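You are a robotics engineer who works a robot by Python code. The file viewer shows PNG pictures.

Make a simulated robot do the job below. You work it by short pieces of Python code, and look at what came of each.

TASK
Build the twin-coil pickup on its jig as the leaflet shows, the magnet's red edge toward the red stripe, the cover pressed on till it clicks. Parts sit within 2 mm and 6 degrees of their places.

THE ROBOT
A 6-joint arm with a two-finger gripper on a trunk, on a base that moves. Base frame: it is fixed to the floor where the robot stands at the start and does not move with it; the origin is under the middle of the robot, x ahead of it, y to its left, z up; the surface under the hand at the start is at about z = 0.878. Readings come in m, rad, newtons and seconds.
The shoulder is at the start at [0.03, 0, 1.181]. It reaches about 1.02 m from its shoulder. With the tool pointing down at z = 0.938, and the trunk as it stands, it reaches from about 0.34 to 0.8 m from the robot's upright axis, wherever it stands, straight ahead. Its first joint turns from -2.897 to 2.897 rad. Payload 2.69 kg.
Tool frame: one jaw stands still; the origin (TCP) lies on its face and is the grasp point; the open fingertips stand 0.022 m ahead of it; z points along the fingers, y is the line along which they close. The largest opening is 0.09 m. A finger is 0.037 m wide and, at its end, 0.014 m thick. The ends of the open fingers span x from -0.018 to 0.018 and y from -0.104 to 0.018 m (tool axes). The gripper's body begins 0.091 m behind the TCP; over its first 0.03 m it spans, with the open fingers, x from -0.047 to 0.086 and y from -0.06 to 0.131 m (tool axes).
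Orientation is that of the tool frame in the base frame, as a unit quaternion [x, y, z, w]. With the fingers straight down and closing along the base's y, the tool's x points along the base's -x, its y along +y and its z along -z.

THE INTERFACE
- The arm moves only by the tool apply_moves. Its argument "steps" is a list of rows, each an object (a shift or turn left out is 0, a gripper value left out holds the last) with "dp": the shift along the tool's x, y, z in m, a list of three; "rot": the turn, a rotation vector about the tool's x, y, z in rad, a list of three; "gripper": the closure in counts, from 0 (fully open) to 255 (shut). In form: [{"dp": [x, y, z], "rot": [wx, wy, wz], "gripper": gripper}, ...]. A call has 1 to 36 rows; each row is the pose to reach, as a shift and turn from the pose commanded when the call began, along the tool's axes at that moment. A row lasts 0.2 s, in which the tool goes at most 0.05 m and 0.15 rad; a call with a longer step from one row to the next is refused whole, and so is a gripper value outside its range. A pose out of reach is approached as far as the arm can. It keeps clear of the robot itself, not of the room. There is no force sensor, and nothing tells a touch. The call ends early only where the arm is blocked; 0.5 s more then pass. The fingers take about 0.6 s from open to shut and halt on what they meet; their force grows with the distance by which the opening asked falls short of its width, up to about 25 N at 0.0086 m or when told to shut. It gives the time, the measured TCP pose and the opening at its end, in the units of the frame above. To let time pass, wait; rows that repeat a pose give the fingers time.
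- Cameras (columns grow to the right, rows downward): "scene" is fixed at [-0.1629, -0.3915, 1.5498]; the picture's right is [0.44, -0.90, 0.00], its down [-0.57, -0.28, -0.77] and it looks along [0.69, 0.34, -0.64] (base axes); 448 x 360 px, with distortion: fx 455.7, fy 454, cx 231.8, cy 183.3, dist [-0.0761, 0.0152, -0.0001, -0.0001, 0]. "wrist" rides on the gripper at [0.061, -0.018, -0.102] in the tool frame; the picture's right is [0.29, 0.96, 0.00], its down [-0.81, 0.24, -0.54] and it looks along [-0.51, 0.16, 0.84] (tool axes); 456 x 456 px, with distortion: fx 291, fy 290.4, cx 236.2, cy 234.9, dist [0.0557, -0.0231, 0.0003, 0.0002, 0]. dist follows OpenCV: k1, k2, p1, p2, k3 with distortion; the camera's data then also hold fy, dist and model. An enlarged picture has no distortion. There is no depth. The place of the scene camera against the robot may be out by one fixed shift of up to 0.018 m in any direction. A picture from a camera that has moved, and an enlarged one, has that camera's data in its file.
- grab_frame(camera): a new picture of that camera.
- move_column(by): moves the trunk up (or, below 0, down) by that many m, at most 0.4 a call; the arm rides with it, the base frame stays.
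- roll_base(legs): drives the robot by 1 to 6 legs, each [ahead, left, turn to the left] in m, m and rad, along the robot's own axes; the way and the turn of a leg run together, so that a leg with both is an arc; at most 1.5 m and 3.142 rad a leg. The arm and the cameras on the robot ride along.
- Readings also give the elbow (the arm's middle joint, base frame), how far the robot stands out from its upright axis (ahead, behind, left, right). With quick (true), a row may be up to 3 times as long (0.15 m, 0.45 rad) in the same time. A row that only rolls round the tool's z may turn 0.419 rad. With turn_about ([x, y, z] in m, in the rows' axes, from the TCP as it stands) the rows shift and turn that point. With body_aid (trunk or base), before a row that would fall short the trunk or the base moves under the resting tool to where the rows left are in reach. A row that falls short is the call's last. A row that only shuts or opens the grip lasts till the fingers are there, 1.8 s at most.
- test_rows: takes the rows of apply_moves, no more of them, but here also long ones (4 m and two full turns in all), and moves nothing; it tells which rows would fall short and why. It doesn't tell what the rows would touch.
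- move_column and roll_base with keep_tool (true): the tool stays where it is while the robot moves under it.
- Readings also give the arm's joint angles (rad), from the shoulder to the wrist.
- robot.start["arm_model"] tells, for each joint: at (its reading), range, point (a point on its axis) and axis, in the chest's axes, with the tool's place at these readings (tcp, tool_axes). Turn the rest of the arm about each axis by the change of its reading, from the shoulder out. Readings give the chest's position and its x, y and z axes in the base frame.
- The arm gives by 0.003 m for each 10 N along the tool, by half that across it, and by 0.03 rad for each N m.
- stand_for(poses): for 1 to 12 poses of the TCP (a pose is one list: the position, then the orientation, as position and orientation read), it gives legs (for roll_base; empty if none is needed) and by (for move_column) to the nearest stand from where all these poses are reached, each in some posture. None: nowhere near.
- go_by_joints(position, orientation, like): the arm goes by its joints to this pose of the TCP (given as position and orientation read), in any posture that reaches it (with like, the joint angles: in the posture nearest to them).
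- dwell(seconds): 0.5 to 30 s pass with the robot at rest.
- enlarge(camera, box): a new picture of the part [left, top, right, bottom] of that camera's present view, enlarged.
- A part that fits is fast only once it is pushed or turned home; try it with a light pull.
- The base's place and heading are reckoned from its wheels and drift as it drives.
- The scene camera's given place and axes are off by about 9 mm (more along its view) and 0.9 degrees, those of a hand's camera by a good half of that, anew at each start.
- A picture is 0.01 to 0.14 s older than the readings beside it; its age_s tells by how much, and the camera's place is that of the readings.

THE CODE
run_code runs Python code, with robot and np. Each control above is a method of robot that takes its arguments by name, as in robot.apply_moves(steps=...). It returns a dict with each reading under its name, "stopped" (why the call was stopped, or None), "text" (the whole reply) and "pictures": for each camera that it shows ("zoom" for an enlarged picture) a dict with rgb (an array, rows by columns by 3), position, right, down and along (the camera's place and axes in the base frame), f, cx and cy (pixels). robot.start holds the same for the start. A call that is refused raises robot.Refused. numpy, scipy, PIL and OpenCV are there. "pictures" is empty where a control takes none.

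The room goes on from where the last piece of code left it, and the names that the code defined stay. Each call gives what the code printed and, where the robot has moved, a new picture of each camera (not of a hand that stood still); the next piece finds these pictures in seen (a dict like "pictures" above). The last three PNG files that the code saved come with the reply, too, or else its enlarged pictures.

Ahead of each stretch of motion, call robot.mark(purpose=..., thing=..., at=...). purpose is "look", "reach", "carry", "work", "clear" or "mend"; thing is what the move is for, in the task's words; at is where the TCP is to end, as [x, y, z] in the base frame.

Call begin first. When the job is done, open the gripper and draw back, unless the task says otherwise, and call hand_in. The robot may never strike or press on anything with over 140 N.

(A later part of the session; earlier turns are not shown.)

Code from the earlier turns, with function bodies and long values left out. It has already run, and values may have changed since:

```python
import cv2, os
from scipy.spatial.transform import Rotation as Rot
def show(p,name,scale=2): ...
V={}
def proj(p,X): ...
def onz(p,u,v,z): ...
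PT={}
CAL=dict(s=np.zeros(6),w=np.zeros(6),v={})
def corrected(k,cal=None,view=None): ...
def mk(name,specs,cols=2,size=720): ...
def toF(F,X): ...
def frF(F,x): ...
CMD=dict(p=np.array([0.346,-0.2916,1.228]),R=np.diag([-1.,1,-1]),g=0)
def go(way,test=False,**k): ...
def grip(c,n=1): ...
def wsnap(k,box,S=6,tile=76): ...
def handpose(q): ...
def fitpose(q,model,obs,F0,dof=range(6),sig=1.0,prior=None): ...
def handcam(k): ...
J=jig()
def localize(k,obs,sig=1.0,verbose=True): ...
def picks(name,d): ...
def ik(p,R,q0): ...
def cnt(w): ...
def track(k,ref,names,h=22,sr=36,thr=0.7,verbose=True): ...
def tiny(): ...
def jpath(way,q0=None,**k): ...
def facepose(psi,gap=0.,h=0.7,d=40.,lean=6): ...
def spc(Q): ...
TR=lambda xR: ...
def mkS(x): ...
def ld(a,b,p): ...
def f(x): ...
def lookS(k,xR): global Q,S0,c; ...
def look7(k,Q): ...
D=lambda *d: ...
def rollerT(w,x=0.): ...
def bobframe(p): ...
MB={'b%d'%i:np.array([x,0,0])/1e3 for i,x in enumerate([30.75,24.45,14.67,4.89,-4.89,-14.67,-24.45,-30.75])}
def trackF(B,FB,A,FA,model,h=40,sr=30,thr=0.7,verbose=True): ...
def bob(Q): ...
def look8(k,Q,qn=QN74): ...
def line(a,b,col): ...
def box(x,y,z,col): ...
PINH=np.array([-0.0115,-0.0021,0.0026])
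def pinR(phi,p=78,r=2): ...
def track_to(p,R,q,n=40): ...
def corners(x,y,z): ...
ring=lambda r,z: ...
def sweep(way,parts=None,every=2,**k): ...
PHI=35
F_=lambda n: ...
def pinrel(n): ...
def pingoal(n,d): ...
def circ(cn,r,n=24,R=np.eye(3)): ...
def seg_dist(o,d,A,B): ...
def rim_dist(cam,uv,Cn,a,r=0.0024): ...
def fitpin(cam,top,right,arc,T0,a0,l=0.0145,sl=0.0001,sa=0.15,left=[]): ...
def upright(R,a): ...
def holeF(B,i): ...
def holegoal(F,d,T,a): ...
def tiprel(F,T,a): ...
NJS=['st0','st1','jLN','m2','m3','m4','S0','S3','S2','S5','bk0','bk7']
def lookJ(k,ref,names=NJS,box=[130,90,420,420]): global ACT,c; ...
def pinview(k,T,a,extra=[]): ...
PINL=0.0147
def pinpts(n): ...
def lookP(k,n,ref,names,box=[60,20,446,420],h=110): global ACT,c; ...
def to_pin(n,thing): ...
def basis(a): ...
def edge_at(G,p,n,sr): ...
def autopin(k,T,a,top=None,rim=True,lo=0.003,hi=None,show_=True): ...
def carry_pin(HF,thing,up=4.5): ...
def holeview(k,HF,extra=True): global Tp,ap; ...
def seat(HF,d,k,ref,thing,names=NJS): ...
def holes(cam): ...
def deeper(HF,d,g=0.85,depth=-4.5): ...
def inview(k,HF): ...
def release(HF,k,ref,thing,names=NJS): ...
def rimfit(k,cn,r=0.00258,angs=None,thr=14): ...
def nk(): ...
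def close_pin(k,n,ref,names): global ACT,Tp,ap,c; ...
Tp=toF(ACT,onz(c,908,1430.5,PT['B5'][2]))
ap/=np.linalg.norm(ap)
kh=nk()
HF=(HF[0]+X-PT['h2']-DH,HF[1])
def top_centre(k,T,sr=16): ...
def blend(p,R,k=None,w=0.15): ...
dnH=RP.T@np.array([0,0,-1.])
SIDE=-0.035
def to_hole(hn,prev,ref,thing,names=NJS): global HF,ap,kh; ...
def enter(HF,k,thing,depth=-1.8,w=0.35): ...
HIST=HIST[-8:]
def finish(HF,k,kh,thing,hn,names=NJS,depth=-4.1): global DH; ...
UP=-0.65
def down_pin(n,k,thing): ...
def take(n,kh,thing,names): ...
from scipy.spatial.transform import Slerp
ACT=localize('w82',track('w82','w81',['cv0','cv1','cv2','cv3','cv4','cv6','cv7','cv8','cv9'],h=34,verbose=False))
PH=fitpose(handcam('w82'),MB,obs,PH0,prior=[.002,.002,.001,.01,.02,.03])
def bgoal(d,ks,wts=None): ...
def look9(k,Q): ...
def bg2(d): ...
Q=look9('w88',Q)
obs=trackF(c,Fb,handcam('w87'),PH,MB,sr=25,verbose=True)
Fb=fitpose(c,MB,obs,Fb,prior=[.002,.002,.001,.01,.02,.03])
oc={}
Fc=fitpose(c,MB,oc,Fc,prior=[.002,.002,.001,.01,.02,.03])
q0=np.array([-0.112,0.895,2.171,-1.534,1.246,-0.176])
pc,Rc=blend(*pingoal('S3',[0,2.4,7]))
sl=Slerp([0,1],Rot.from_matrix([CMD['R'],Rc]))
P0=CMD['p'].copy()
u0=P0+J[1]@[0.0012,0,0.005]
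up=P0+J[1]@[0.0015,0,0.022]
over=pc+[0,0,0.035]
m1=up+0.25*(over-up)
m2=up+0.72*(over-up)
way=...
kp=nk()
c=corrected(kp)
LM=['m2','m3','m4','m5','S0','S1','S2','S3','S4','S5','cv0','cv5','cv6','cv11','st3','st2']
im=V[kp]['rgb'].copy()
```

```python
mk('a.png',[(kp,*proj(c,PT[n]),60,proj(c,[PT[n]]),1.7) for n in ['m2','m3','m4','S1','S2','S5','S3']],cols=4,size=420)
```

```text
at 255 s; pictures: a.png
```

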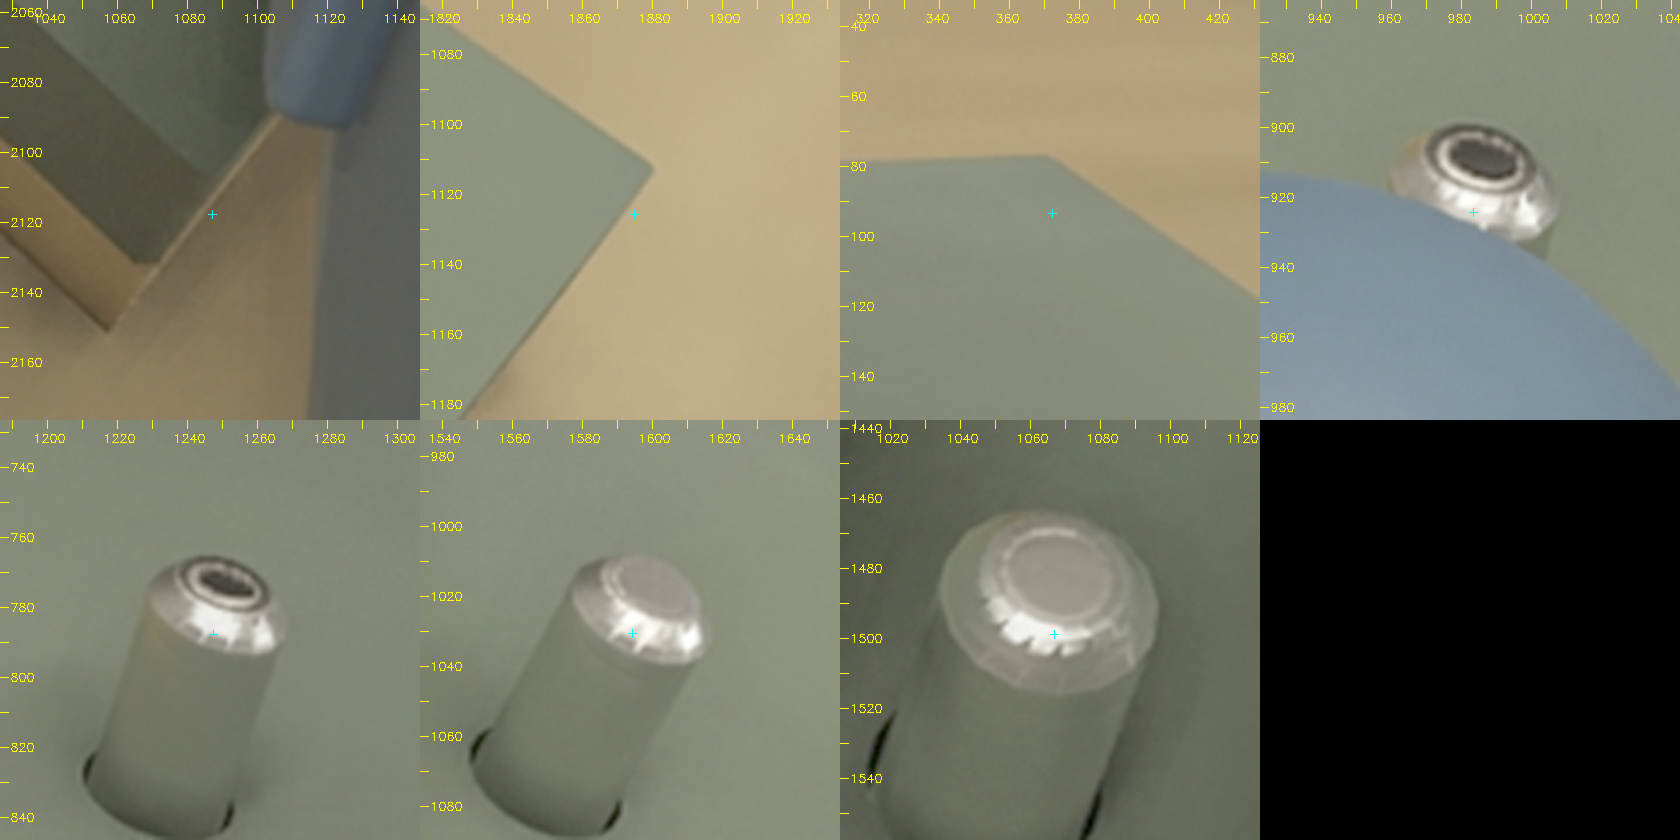

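```python
ob=picks('a.png',dict(m2=(208,174),m3=(655,170),m4=(1047,155),S1=(1483,158),S2=(226,583),S5=(651,585),S3=(1057,573)))
ACT=localize(kp,ob,sig=dict(m2=1.5,m4=1.5)); c=corrected(kp); d=pinrel('S3')
mk('a.png',[(kp,*proj(c,PT[n]-[0,0,0.004]),80,proj(c,pinpts(n)),1.7) for n in ['S2','S5','S3']],cols=3,size=480)
```

```text
loc [-0.47 -1.16  0.29 -0.09  0.27  0.63] res {'m2': 1.9, 'm3': 0.7, 'm4': 1.7, 'S1': 1.8, 'S2': 0.7, 'S5': 0.4, 'S3': 1.6}
p47 hand-cmd mm [-1.82 -1.37  0.28] mrad [ 0.1 -0.8  2.4]
pinch point from pin top: back -0.79, to fixed side 3.65, up 6.63 turn deg [ 0.04 -0.1   0.21]
at 255 s; pictures: a.png
```

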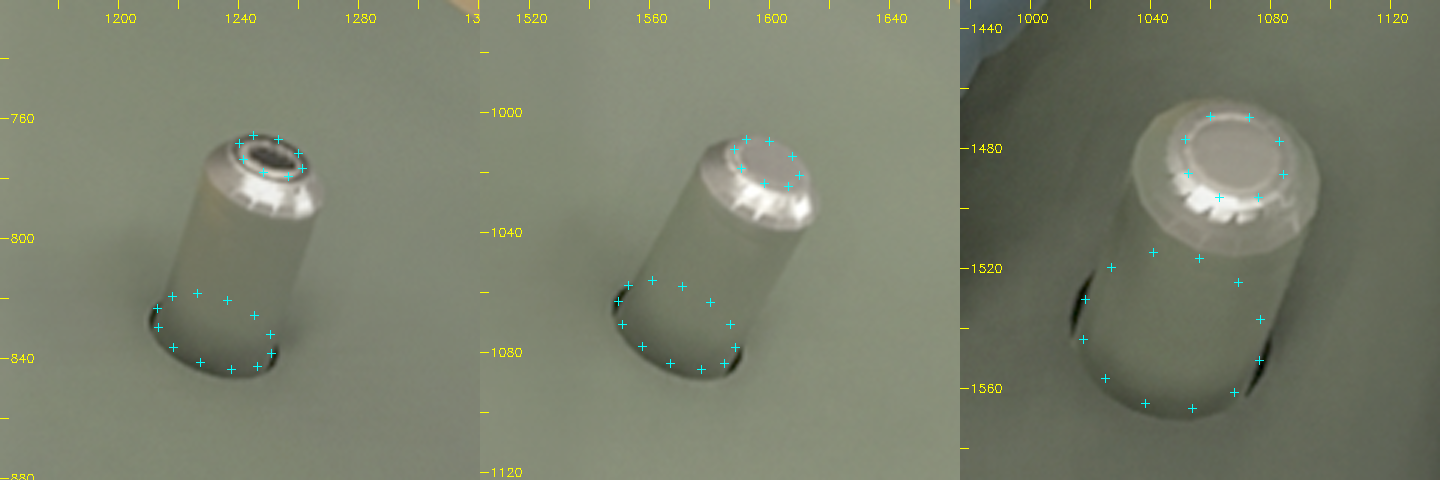

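```python
NS=['m2','m3','m4','S1','S2','S5','S3']
ok=take('S3',kp,'steel pin',NS); print(ok)
```

```text
rows 5 t 256.2 stopped None pos [0.3591, -0.2431, 0.9091] pos-cmd mm [-0.5  1.9  0.7] rot mrad [-0.3  0.1  6.8] width 0.0101
loc [-0.2  -2.35  0.99 -0.2   0.51  0.81] res {'m3': 0.1, 'S1': 0.4, 'S2': 0.7, 'S5': 0.8, 'S3': 0.2}
p48 hand-cmd mm [-1.43 -0.79  0.3 ] mrad [-0.2 -2.1  3.1]
pinch point from pin top: back 0.02, to fixed side 0.61, up -0.94 turn deg [-0.03 -0.06  0.22]
rows 1 t 256.8 stopped None pos [0.3592, -0.243, 0.909] pos-cmd mm [-0.4  2.   0.6] rot mrad [-4.4  2.1  5.2] width 0.0044
p49 hand-cmd mm [-0.91 -1.32 -0.28] mrad [-7.4  2.9 -3.9]
pinch point from pin top: back -0.69, to fixed side 0.27, up -1.54 turn deg [ 0.33  0.29 -0.18]
pin res [-0.2 -0.1 -0.3 -0.3 -0.  -0.   0.2  0.2 -0.   0.  -0. ] top [-10.12  -1.66   1.86] tilt side -5.6 along -0.0 deg
True
at 257 s; pictures: scene, wrist, a.png
```

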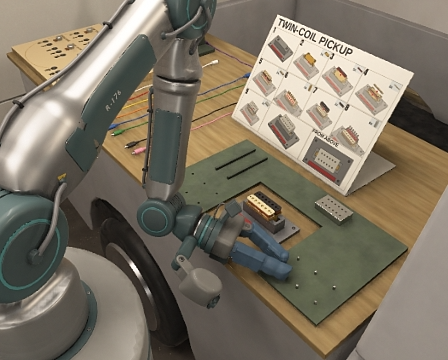

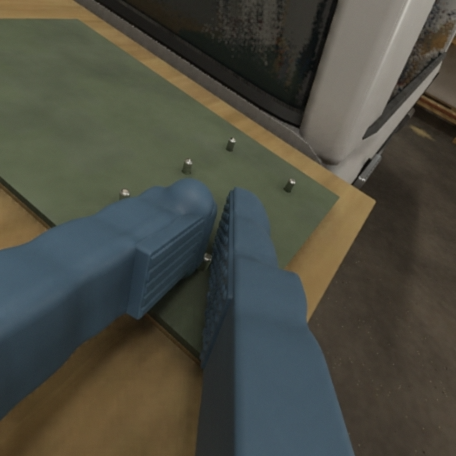

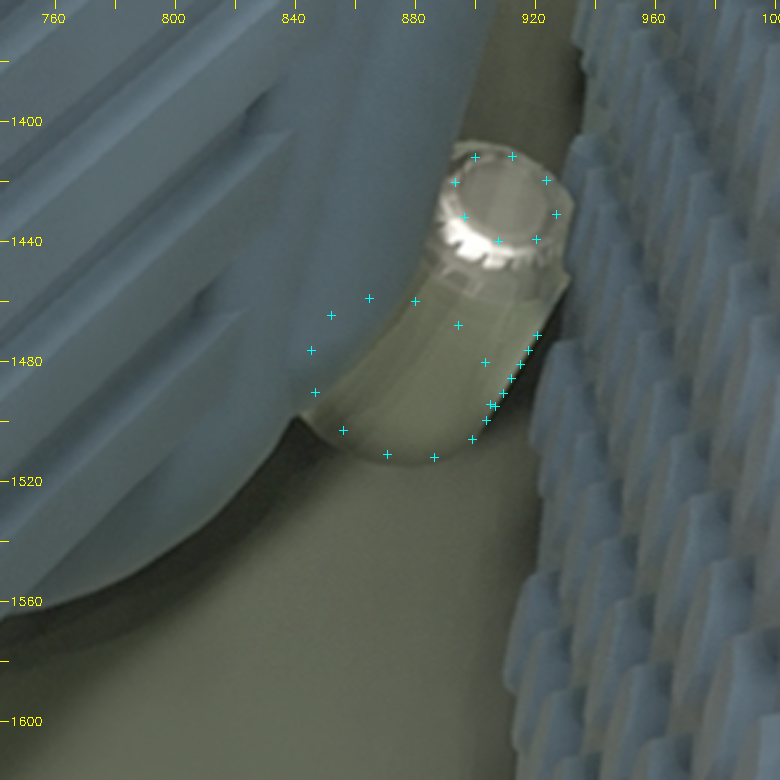

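```python
print(NJS)
NJ2=['S0','S1','S2','S4','S5','m3','m4','m5','cv0','cv5','cv6','cv11','cv2','cv8']
d=to_hole('h1',None,'p43','steel pin',NJ2)
print(d); print(track(kh,'p43',NJ2).keys())
mk('b.png',[(kh,*proj(c,PT['h1']),330,np.concatenate([proj(c,circ(PT['h%d'%i],0.00155 if i==0 else 0.00258,10)) for i in range(4)]),2.2)],cols=1,size=990)
```

```text
['st0', 'st1', 'jLN', 'm2', 'm3', 'm4', 'S0', 'S3', 'S2', 'S5', 'bk0', 'bk7']
rows 13 t 259.9 stopped None pos [0.4958, -0.1421, 0.9638] pos-cmd mm [-2.7  1.3  0.7] rot mrad [-3.7 -1.  -3.5] width 0.0044
p50 hand-cmd mm [-2.84 -0.55  1.35] mrad [-2.4 -2.7 -3.9]
pin res [-0.6 -0.3 -0.4 -0.2 -0.2 -0.  -0.3 -0.  -0.1 -1.2  0.3  0.1  0.1  0.1  0.1  0.1  0.   0.2] top [-10.12  -1.71   1.88] tilt side -3.9 along 1.7 deg
pin tip from hole: back -0.27 side 1.99 up 4.62; tilt back -1.7 side -0.0 deg
[-0.2683  1.9851  4.6224]
ncc {'S0': 0.96, 'S1': 0.97, 'S2': 0.98, 'S4': 0.98, 'S5': 0.98, 'm3': 0.99, 'm4': 0.96, 'm5': 0.12, 'cv0': 1.0, 'cv5': 0.66, 'cv6': 1.0, 'cv11': 0.29, 'cv2': 1.0, 'cv8': 1.0}
dict_keys(['S0', 'S1', 'S2', 'S4', 'S5', 'm3', 'm4'])
at 260 s; pictures: scene, wrist, a.png, b.png
```

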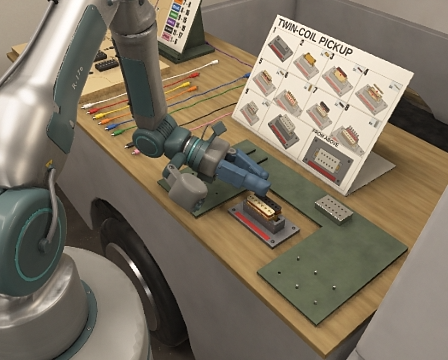

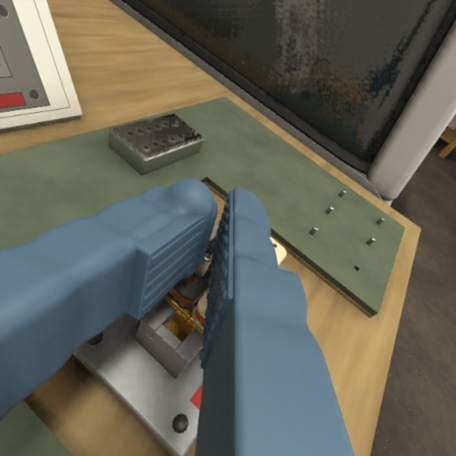

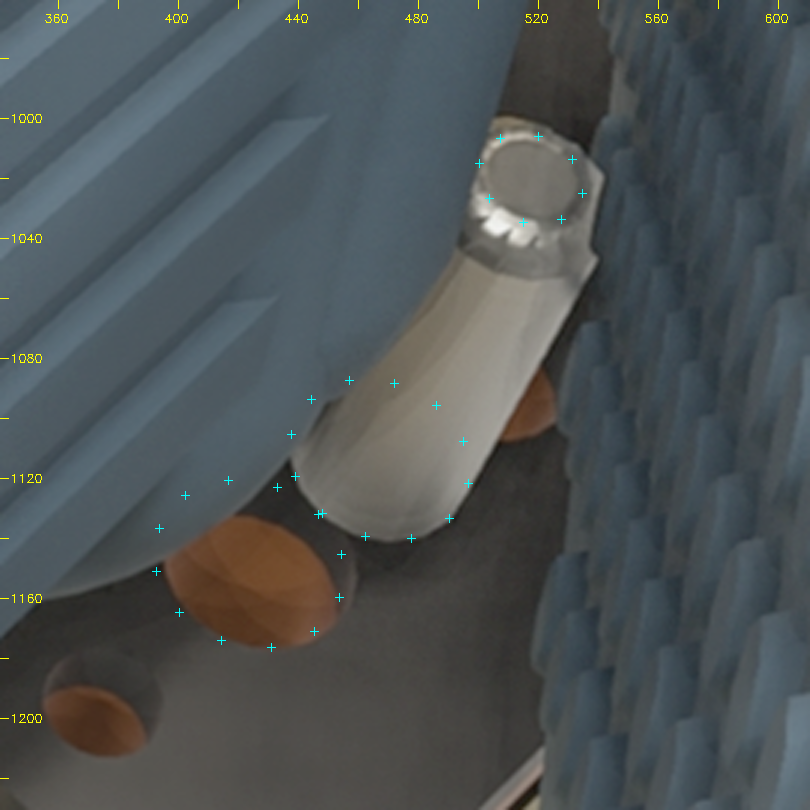

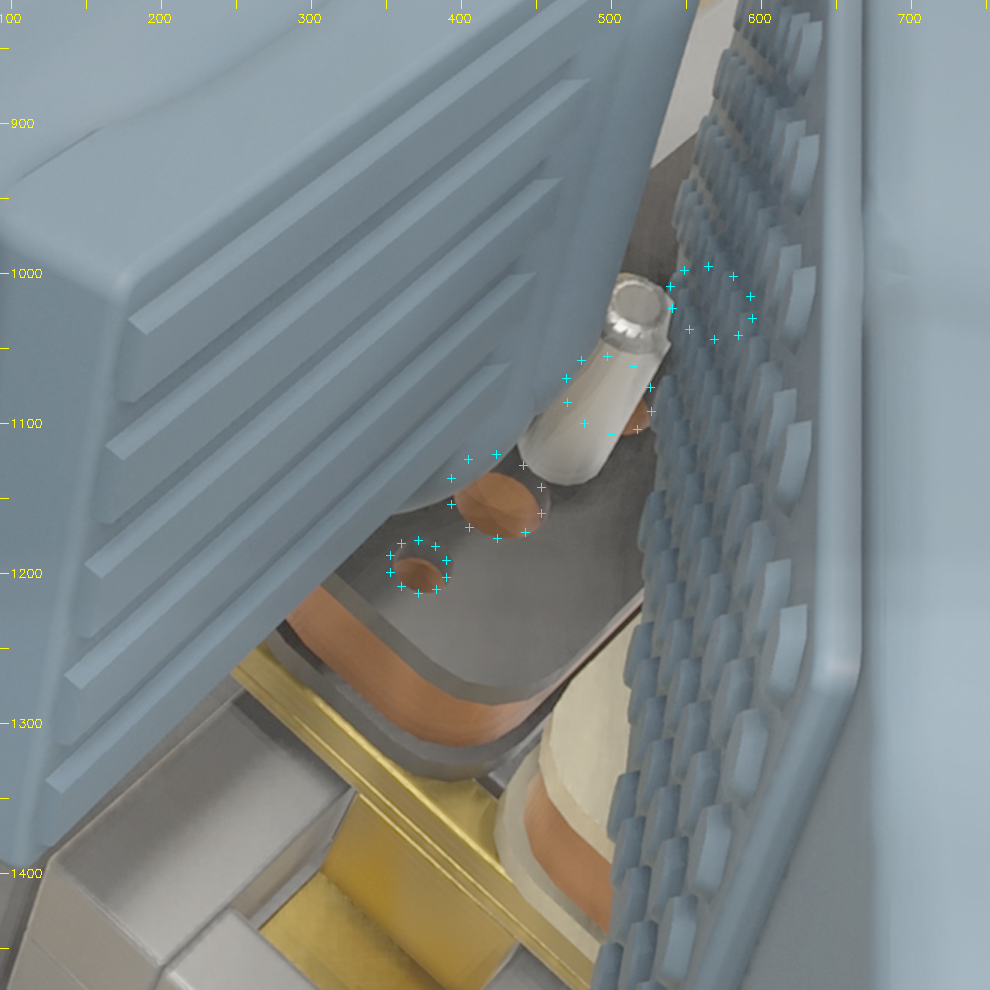

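```python
NEAR=np.arange(-75,56,7.)
X,e=rimfit(kh,HF[0],angs=NEAR); X0,e0=rimfit(kh,PT['h0'],r=0.00155,angs=NEAR)
print(((X-PT['h1'])@J[1]*1e3).round(2),e,((X0-PT['h0'])@J[1]*1e3).round(2),e0)
DH=X-PT['h1']; HF=(X,HF[1]); d=tiprel(HF,Tp,ap)
print({n:proj(c,PT[n]).round().tolist() for n in ['st0','st1','jLN','jLF','kLF','kLN','m2','m5','m6']})
mk('a.png',[(kh,*proj(c,X),90,np.r_[proj(c,circ(X,0.00258,16)),proj(c,circ(X0,0.00155,12))],2.6)],cols=1,size=720)
show(V[kh],'b.png',0.6)
```

```text
[-0.19  0.21  0.  ] 0.014696050228103602 [-0.2   0.16  0.  ] 0.009810828948567845
pin tip from hole: back -0.23 side 1.71 up 4.62; tilt back -1.7 side -0.0 deg
{'st0': [498.0, 1952.0], 'st1': [411.0, 1867.0], 'jLN': [400.0, 1648.0], 'jLF': [124.0, 1388.0], 'kLF': [244.0, 1421.0], 'kLN': [360.0, 1528.0], 'm2': [1527.0, 1354.0], 'm5': [513.0, 543.0], 'm6': [-987.0, 1377.0]}
at 260 s; pictures: a.png, b.png
```

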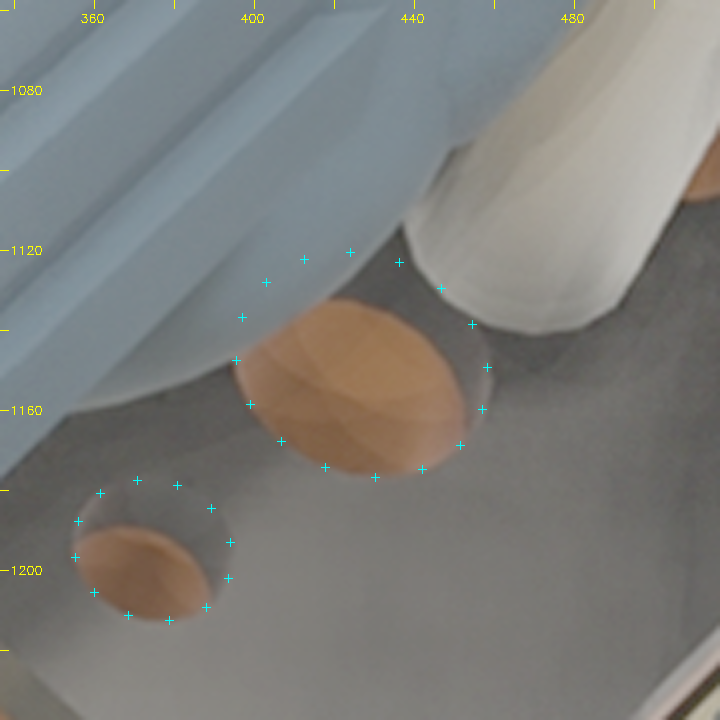

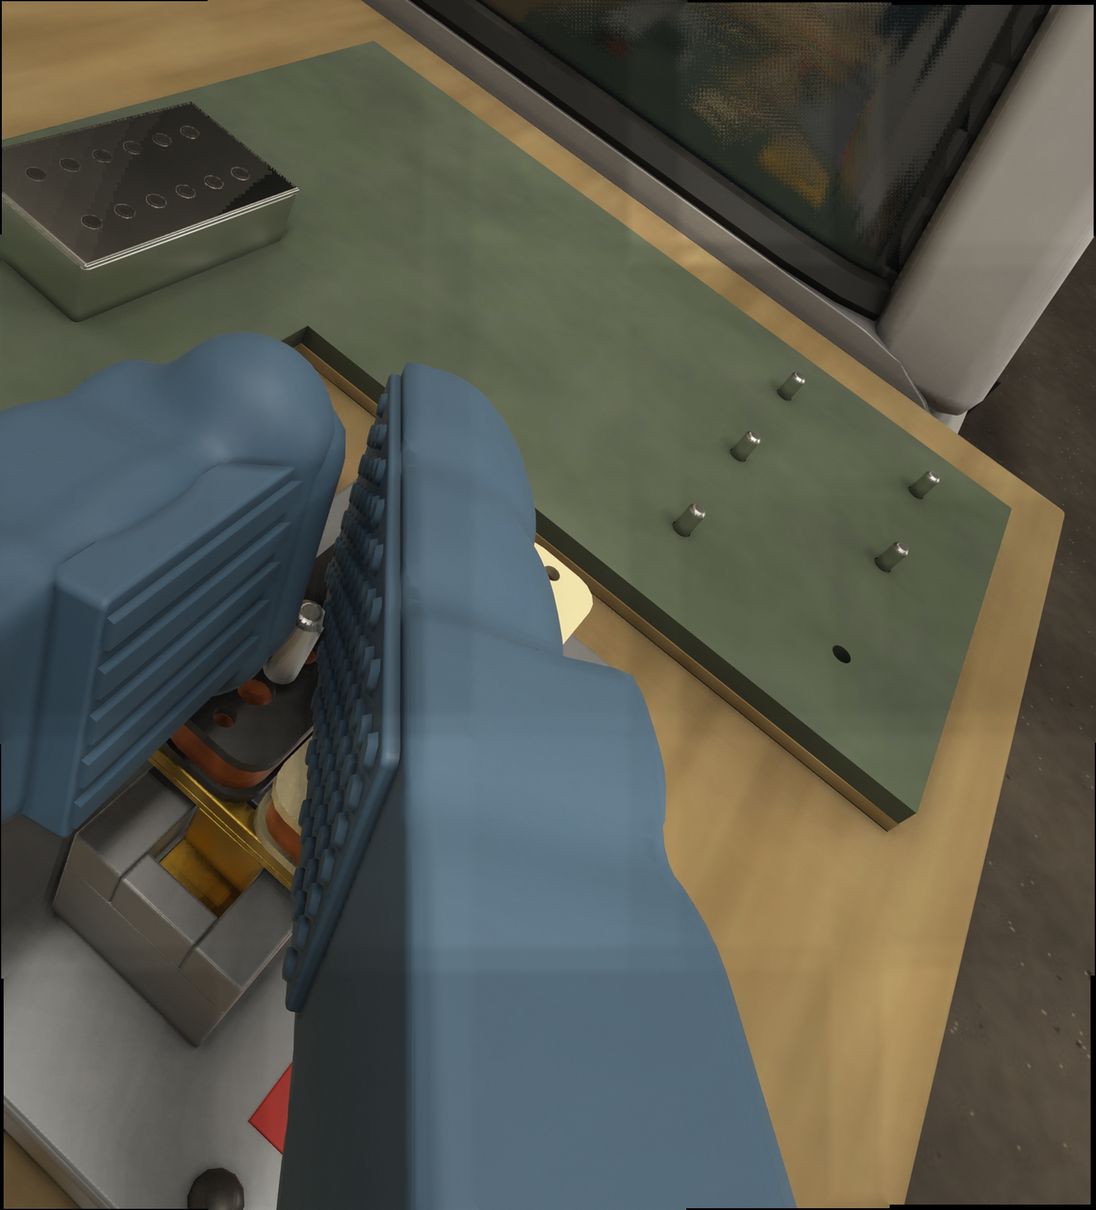

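```python
prev=None
for i in range(1,51):
    k_='p%d'%i
    if k_ not in V or k_ not in CAL['v']: continue
    H=handpose(corrected(k_)); c_=V[k_]['cmd']; o=(H[0]-c_[0])*1e3; mv=np.linalg.norm(c_[0]-prev)*1e3 if prev is not None else 0; prev=c_[0]
    print(k_,'moved %.0f'%mv,o.round(1),'read',((V[k_]['tcp']-c_[0])*1e3).round(1))
PT['E3']=onz(c,841/0.6,654/0.6,frF(J,[0,0,-0.030])[2]); print(toF(J,PT['E3'])*1e3)
```

```text
p1 moved 0 [0.  0.4 0.7] read [1.3 2.3 1.3]
p2 moved 1 [-0.   0.2  0.4] read [1.5 1.7 0.4]
p3 moved 0 [-0.3 -0.   0.4] read [0.  3.3 0.6]
p5 moved 209 [-0.3 -0.4  1.1] read [0.3 2.1 1.1]
p6 moved 9 [-0.5 -0.8  1. ] read [-0.5  1.6 -1. ]
p7 moved 3 [-1.3  0.   0.6] read [-0.5  0.9  1.1]
p8 moved 164 [ 0.2 -0.7  0.6] read [0.3 1.5 0.3]
p9 moved 7 [-0.1  0.2  0.7] read [0.1 2.5 0. ]
p10 moved 0 [0.1 0.1 0.4] read [0.3 2.2 0.1]
p11 moved 178 [-1.   0.2 -0.3] read [-0.8  1.9 -1.4]
p12 moved 6 [-0.8  1.   1.2] read [-1.5  2.6  0.7]
p13 moved 4 [ 0.4 -0.3  0.1] read [ 0.7  1.8 -0.6]
p14 moved 0 [-0.3 -0.6  0.3] read [ 0.3  1.6 -0.5]
p15 moved 135 [-0.4  1.6  1.3] read [-0.   0.9  0.9]
p17 moved 8 [-1.  -0.1  1.6] read [0.2 1.5 2.3]
p18 moved 1 [-1.  -0.6  1.8] read [-1.3  1.1  0.5]
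p19 moved 0 [-0.8 -0.6  1.5] read [-0.9  0.9  0.5]
p20 moved 149 [-1.2 -0.8  0.4] read [-1.9  0.9  0.2]
p21 moved 5 [-0.5 -0.2  0.5] read [-0.   2.1 -0.5]
p22 moved 3 [-1.  -0.1  0.2] read [0.5 1.2 0.4]
p23 moved 213 [-1.2 -0.6  1.1] read [0.2 1.4 1.9]
p24 moved 8 [-0.3 -0.8  0.8] read [0.7 2.8 1.3]
p25 moved 0 [-0.2 -1.5  0.6] read [0.6 2.3 1.2]
p26 moved 228 [-2.  -1.3  0.1] read [-1.9 -0.2 -0.3]
p27 moved 5 [-0.9 -1.3  1.6] read [0.9 1.  1.4]
p28 moved 3 [-0.4 -1.2 -0. ] read [-0.3  1.2 -0.6]
p29 moved 0 [-0.2 -1.3 -0.2] read [-0.1  1.  -0.7]
p30 moved 179 [-0.9 -0.4  2.3] read [-0.9  1.3  1.7]
p31 moved 8 [-2.  -1.4  3.2] read [-1.7 -0.   1.9]
p32 moved 1 [-2.  -1.5  4.2] read [-1.9 -0.2  3. ]
p33 moved 1 [-2.2 -1.6  4.7] read [-1.7  0.7  5.8]
p34 moved 3 [-1.1 -0.1  0.8] read [-0.4  1.7  0.8]
p35 moved 0 [-0.4 -0.6  0.7] read [0.  1.2 0.7]
p36 moved 193 [-0.4 -1.4 -0.1] read [ 0.1  0.1 -1.5]
p37 moved 5 [-1.   0.4  0.4] read [-0.7  1.1 -0. ]
p38 moved 3 [-1.   0.3  1.1] read [-0.7  2.5  0.9]
p39 moved 0 [-1.   0.4  0.8] read [-0.6  2.2  0.8]
p40 moved 144 [-0.3  0.3  0.9] read [-0.1  1.2  1.5]
p41 moved 7 [-0.2 -0.1  1.4] read [-0.1  1.7  0.8]
p42 moved 0 [-0.1 -0.7  0.9] read [0.1 0.6 1.1]
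p43 moved 160 [-0.2 -0.2 -0.2] read [ 1.1  1.1 -0.5]
p44 moved 5 [-0.7 -0.  -0.7] read [ 0.5  1.  -0.6]
p45 moved 2 [-0.9 -0.1 -0. ] read [-0.4  1.5 -1.1]
p46 moved 0 [-1.  -0.3 -0.4] read [-0.2  1.2 -1.2]
p47 moved 130 [-1.8 -1.4  0.3] read [-0.9 -0.2  0.7]
p48 moved 8 [-1.4 -0.8  0.3] read [-0.5  1.9  0.7]
p49 moved 0 [-0.9 -1.3 -0.3] read [-0.4  2.   0.6]
p50 moved 181 [-2.8 -0.5  1.4] read [-2.7  1.3  0.7]
[-124.7228   74.98    -30.    ]
at 260 s; pictures: none, as the robot has not moved
```

```python
NJ2=['S0','S1','S2','S4','S5','E3','m2','m3','m4','m5','cv0','cv2','cv6','cv8','st0','st1','jLN','kLN']
enter(HF,kh,'steel pin',w=0.42); k=nk(); lookJ(k,kh,NJ2); d=tiprel(HF,Tp,ap); inview(k,HF)
```

```text
rows 5 t 261.0 stopped None pos [0.4984, -0.1409, 0.9604] pos-cmd mm [-0.7  2.8  3.3] rot mrad [-5.6 -1.5 -2.3] width 0.0044
p51 hand-cmd mm [-2.44  1.07  2.87] mrad [-5.1 -4.6 -3.4]
pin tip from hole: back 1.53 side 0.46 up 0.19; tilt back -0.2 side -0.1 deg
at 261 s; pictures: scene, wrist, a.png
```

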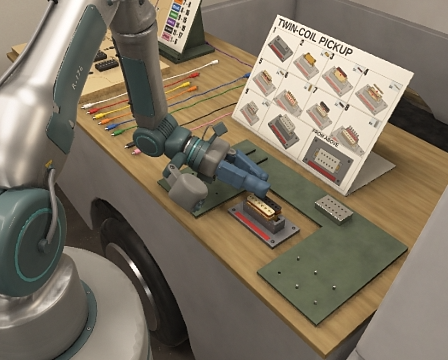

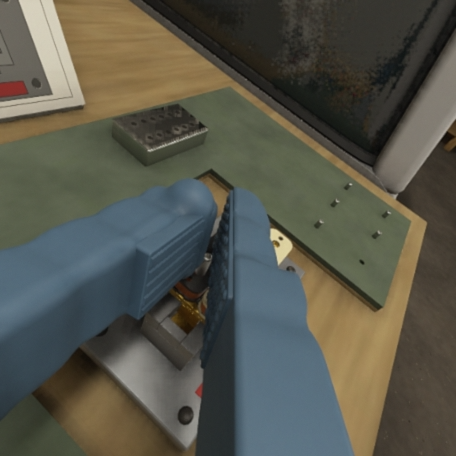

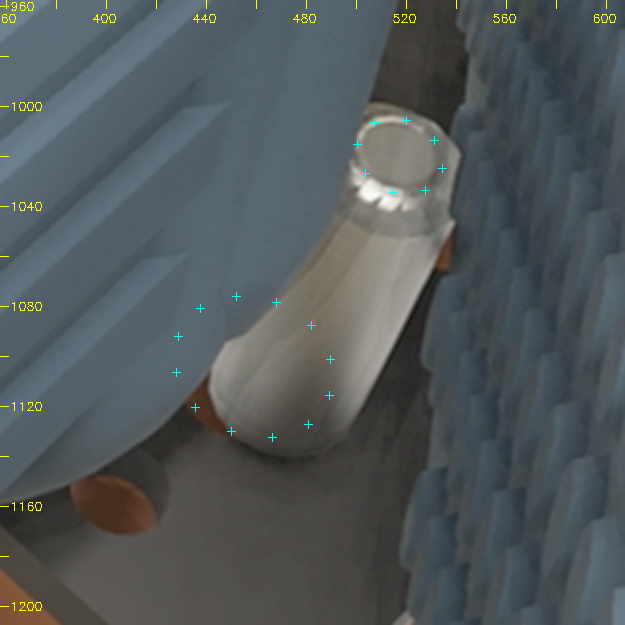

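```python
Tp,ap=autopin(k,Tp,ap,top=top_centre(k,Tp,8),show_=False); d=tiprel(HF,Tp,ap)
def reenter(k,w=0.55,depth=-1.8):
    def g(dd):
        p,R=blend(*holegoal(HF,dd,Tp,ap),k,w); p[2]=blend(*holegoal(HF,dd,Tp,ap))[0][2]; return p,R
    d=toF(HF,frF(ACT,Tp+ap*PINL))*1e3
    way=[(*g([0.8*d[0],0.8*d[1],0.7]),None,0.0015),(*g([0,0,0.6]),None,0.001),(*g([0,0,depth]),None,0.0012)]
    robot.mark(purpose='carry',thing='steel pin',at=[float(x) for x in way[-1][0]]); go(way)
reenter(k); k=nk(); lookJ(k,kh,NJ2); d=tiprel(HF,Tp,ap); inview(k,HF)
```

```text
pin res [ 0.4  0.2  0.2  0.4  0.1  0.  -0.  -0.1 -0.4 -0.   0.2  0.1 -0.3 -0.7  3.3 -0.2 -0.   0.1] top [-10.05  -1.78   2.1 ] tilt side -2.2 along 1.1 deg
pin tip from hole: back 1.48 side 0.82 up 0.19; tilt back 0.5 side 1.6 deg
rows 7 t 262.6 stopped None pos [0.4975, -0.1424, 0.9583] pos-cmd mm [-1.3  1.9  0.9] rot mrad [ 1.1  1.9 -2.3] width 0.0044
p52 hand-cmd mm [-1.02  0.98  1.8 ] mrad [ 2.   0.8 -3.6]
pin tip from hole: back 0.56 side -0.69 up -0.53; tilt back 0.4 side 0.2 deg
at 263 s; pictures: scene, wrist, a.png
```

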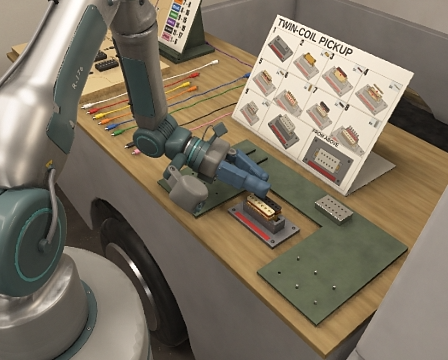

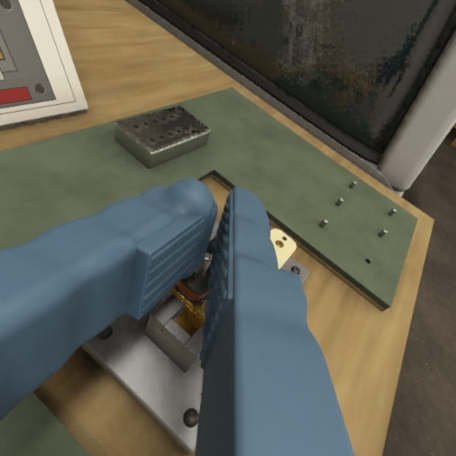

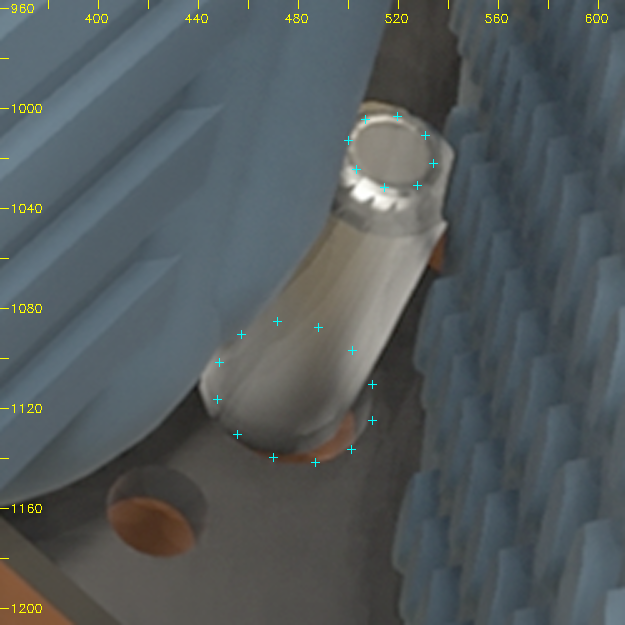

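```python
def push_in(k,w=0.5,depth=-4.1,fr=0.0):
    d=toF(HF,frF(ACT,Tp+ap*PINL))*1e3
    def g(dd):
        p,R=blend(*holegoal(HF,dd,Tp,ap),k,w); p[2]=blend(*holegoal(HF,dd,Tp,ap),k,0.15)[0][2]; return p,R
    way=[(*g([fr*d[0],fr*d[1],depth]),None,0.0015)]
    if np.hypot(*d[:2])>0.6 and d[2]>-1.5: way.insert(0,(*g([0,0,d[2]-0.5]),None,0.0008))
    go(way)
def slipcheck(k,k1):
    A=V[k]['rgb']; B=V[k1]['rgb']; ua=np.round(proj(handcam(k),Tp)).astype(int); ub=np.round(proj(handcam(k1),Tp)).astype(int)
    cc=cv2.matchTemplate(B[ub[1]-50:ub[1]+50,ub[0]-40:ub[0]+40],A[ua[1]-18:ua[1]+26,ua[0]-14:ua[0]+18],cv2.TM_CCOEFF_NORMED); j,i=np.unravel_index(cc.argmax(),cc.shape); s=(int(i-26),int(j-32)); print('slip px',s,round(float(cc.max()),2)); return s
push_in(k); k1=nk(); lookJ(k1,kh,NJ2); d=tiprel(HF,Tp,ap); slipcheck(k,k1); inview(k1,HF)
```

```text
rows 4 t 263.8 stopped None pos [0.499, -0.1406, 0.956] pos-cmd mm [1.  3.5 1.1] rot mrad [-2.2  3.4 -3.2] width 0.0044
p53 hand-cmd mm [-0.95  0.61  0.7 ] mrad [-1.6  1.4 -3.5]
pin tip from hole: back 0.27 side 0.04 up -4.12; tilt back -0.1 side 0.1 deg
slip px (1, 0) 0.96
at 264 s; pictures: scene, wrist, a.png
```

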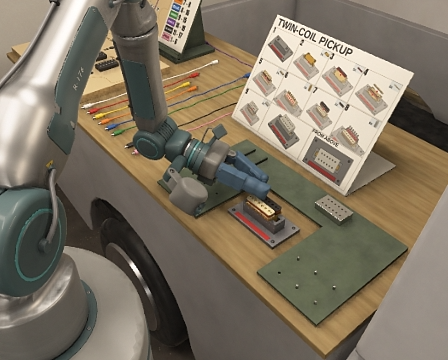

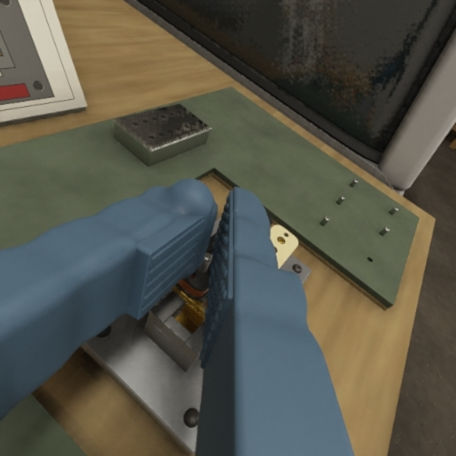

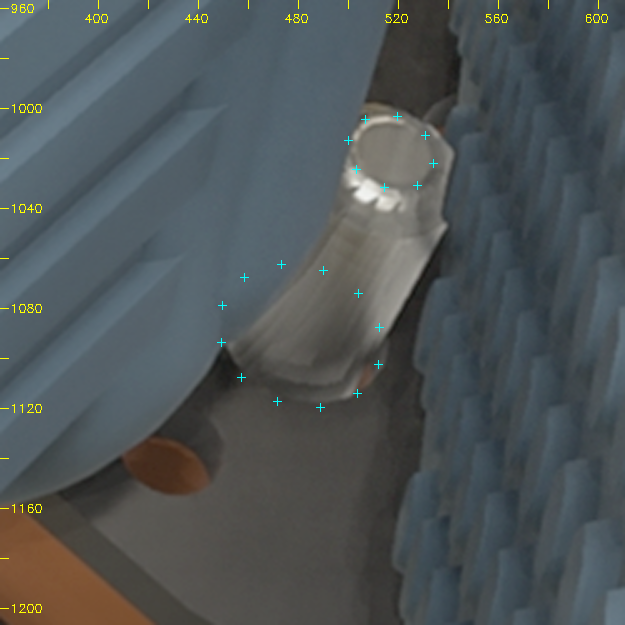

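```python
HIST+=['p52','p53']; k2=nk(); release(HF,k2,kh,'steel pin',NJ2)
for hn in ['h0','h1','h2']:
    X,e=rimfit(k2,PT[hn]+DH,r=0.00155 if hn=='h0' else 0.00258,angs=NEAR); print(hn,((X-PT[hn])@J[1]*1e3).round(2),round(e,3))
mk('a.png',[(k2,*proj(c,HF[0]),190,proj(c,circ(HF[0],0.00258,12)),2.2)],cols=1,size=760)
```

```text
rows 1 t 264.4 stopped None pos [0.4993, -0.1408, 0.9558] pos-cmd mm [1.3 3.3 0.9] rot mrad [ 1.1  0.5 -2.7] width 0.0111
p54 hand-cmd mm [-0.75  0.53  0.49] mrad [ 0.  -4.  -3.7]
h0 [-0.16  0.07  0.  ] 0.019
h1 [-0.9   0.12  0.  ] 0.19
h2 [1.24 1.93 0.  ] 0.23
at 264 s; pictures: scene, wrist, a.png
```

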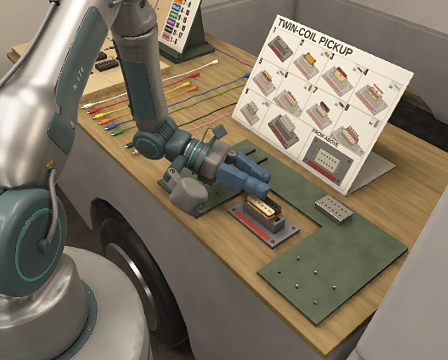

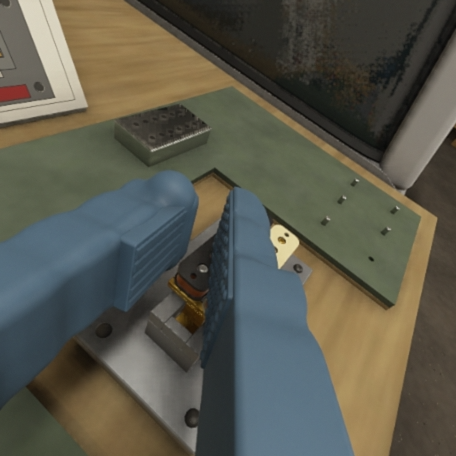

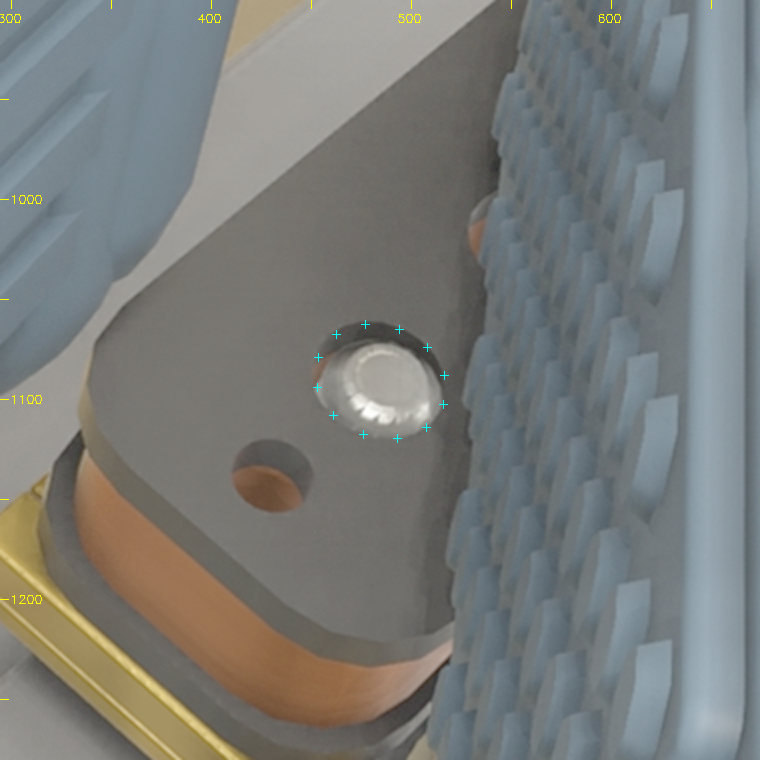

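```python
X,e=rimfit(k2,PT['h0']+DH,r=0.00155,angs=NEAR); DH=X-PT['h0']
kprev=kh; kpp='p48'
to_pin('S4','steel pin'); kp=nk()
NS=['m2','m3','m4','S0','S1','S2','S5','S4']
d=lookP(kp,'S4','p47',NS)
print(track(kp,'p47',NS).keys())
```

```text
rows 13 t 267.3 stopped None pos [0.3412, -0.2854, 0.9135] pos-cmd mm [ 2.   1.7 -1.4] rot mrad [2.6 0.  1. ] width 0.0111
loc [ 0.46 -0.11  1.41 -0.29  0.91  0.78] res {'m3': 0.4, 'S2': 0.3}
p55 hand-cmd mm [ 1.   -0.71  0.57] mrad [2.9 0.3 1.2]
pinch point from pin top: back -0.80, to fixed side 0.72, up 5.88 turn deg [ 0.07 -0.26  0.15]
ncc {'m3': 0.98, 'S1': 0.46, 'S2': 0.9, 'S5': 0.45, 'S4': 0.35}
dict_keys(['m3', 'S2'])
at 267 s; pictures: scene, wrist, a.png
```

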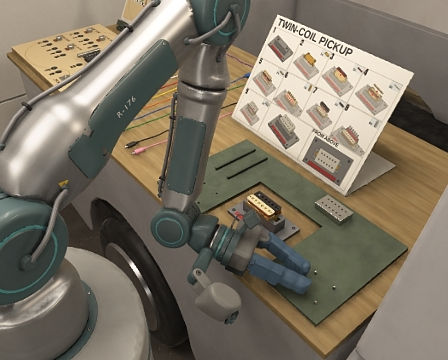

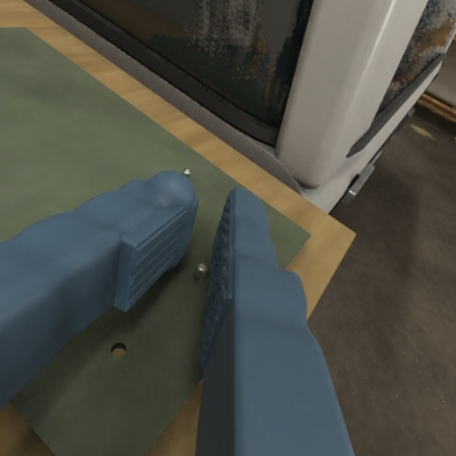

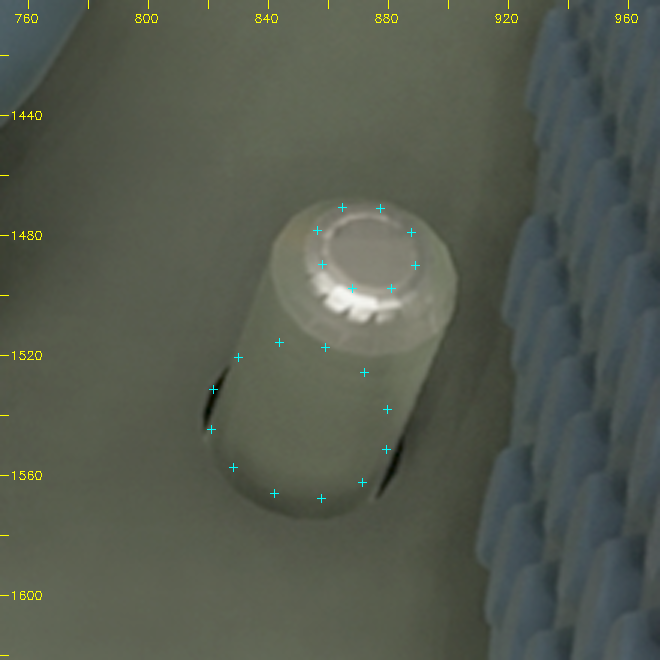

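```python
zm=frF(J,[0,0,-0.030])[2]
for i in range(6):
    if i!=3: PT['E%d'%i]=np.r_[PT['S%d'%i][:2],zm]
def refine(k,n,ref,names,holes):
    global ACT,c
    ob=track(k,ref,names,verbose=False); ob[n]=top_centre(k,toF(ACT,PT[n]),12)-[1.0,1.4]
    for h_ in holes:
        u=proj(c,PT[h_]); H_,W_=V[k]['rgb'].shape[:2]
        if not(60<u[0]<W_-60 and 60<u[1]<H_-60): continue
        X,e=rimfit(k,PT[h_],r=0.00258); print(h_,((X-PT[h_])*1e3).round(2),round(e,3))
        if e<0.06 and np.linalg.norm(X-PT[h_])<0.001: ob[h_]=proj(c,X)
    ACT=localize(k,ob); c=corrected(k); return pinrel(n)
d=refine(kp,'S4','p47',NS,['E3'])
NS=['m3','S2','S4','E3','m4']
ok=take('S4',kp,'steel pin',NS); print(ok)
```

```text
E3 [0.07 0.19 0.  ] 0.1
loc [ 0.62 -0.06  1.41 -0.69  1.68 -0.62] res {'m3': 0.7, 'S2': 0.5, 'S4': 0.6}
p55 hand-cmd mm [ 1.15 -0.66  0.57] mrad [ 2.5  1.1 -0.2]
pinch point from pin top: back -0.78, to fixed side 0.57, up 5.88 turn deg [ 0.11 -0.25  0.07]
rows 4 t 268.3 stopped None pos [0.34, -0.2852, 0.9084] pos-cmd mm [-1.2  1.2  0.1] rot mrad [3.2 0.5 1.2] width 0.0111
loc [-0.62  0.27  0.92  0.38  1.09 -0.17] res {'m3': 0.6, 'S2': 0.8, 'S4': 0.8, 'E3': 0.6}
p56 hand-cmd mm [-1.46 -0.83  0.4 ] mrad [ 0.7  0.5 -1.1]
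pinch point from pin top: back -0.16, to fixed side 1.08, up -0.92 turn deg [ 0.08 -0.11  0.01]
rows 2 t 268.9 stopped None pos [0.34, -0.2851, 0.9084] pos-cmd mm [-1.7  1.1  0. ] rot mrad [-0.6  2.9 -0.5] width 0.0111
loc [-0.6   0.25  0.9  -0.48  0.69 -0.03] res {'m3': 0.5, 'S2': 0.6, 'S4': 0.9, 'E3': 0.5}
p57 hand-cmd mm [-1.99 -0.96  0.32] mrad [-0.3  1.4 -1.4]
pinch point from pin top: back -0.13, to fixed side 1.07, up -0.90 turn deg [ 0.12 -0.04 -0.01]
False
at 269 s; pictures: scene, wrist, a.png
```

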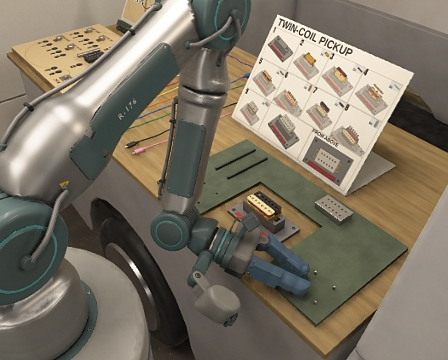

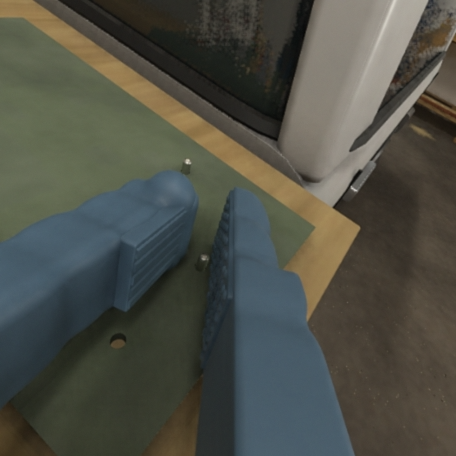

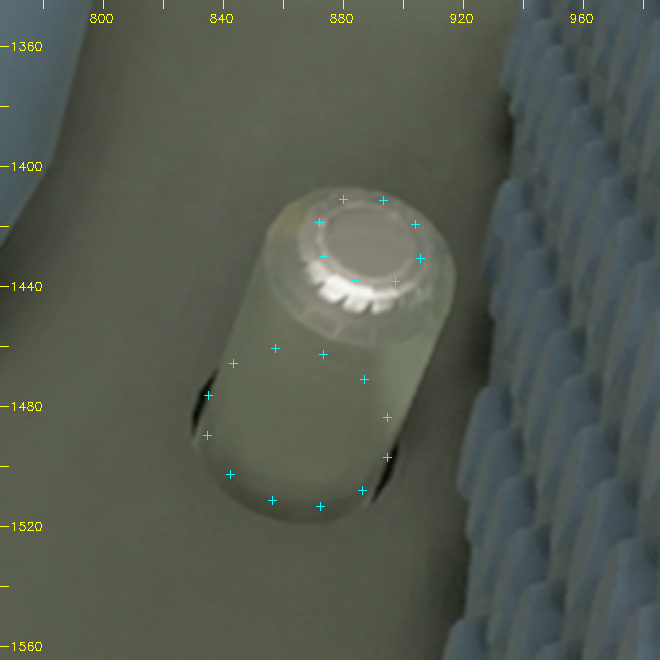

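```python
HIST.remove('p57')
close_pin(nk(),'S4','p57',NS)
```

```text
rows 1 t 269.7 stopped None pos [0.3414, -0.2852, 0.9084] pos-cmd mm [-0.3  1.   0. ] rot mrad [ 2.   6.5 -3.2] width 0.0044
p58 hand-cmd mm [-1.34 -0.85  0.22] mrad [-0.5  5.1 -2.4]
pinch point from pin top: back -0.14, to fixed side 0.45, up -1.01 turn deg [ 0.33 -0.07 -0.06]
pin res [ 0.6  0.3  0.7  0.5  0.3  0.3 -0.2 -0.4 -0.6 -0.  -0. ] top [-10.61  -1.73   2.06] tilt side -4.4 along -0.0 deg
at 270 s; pictures: scene, wrist, a.png
```

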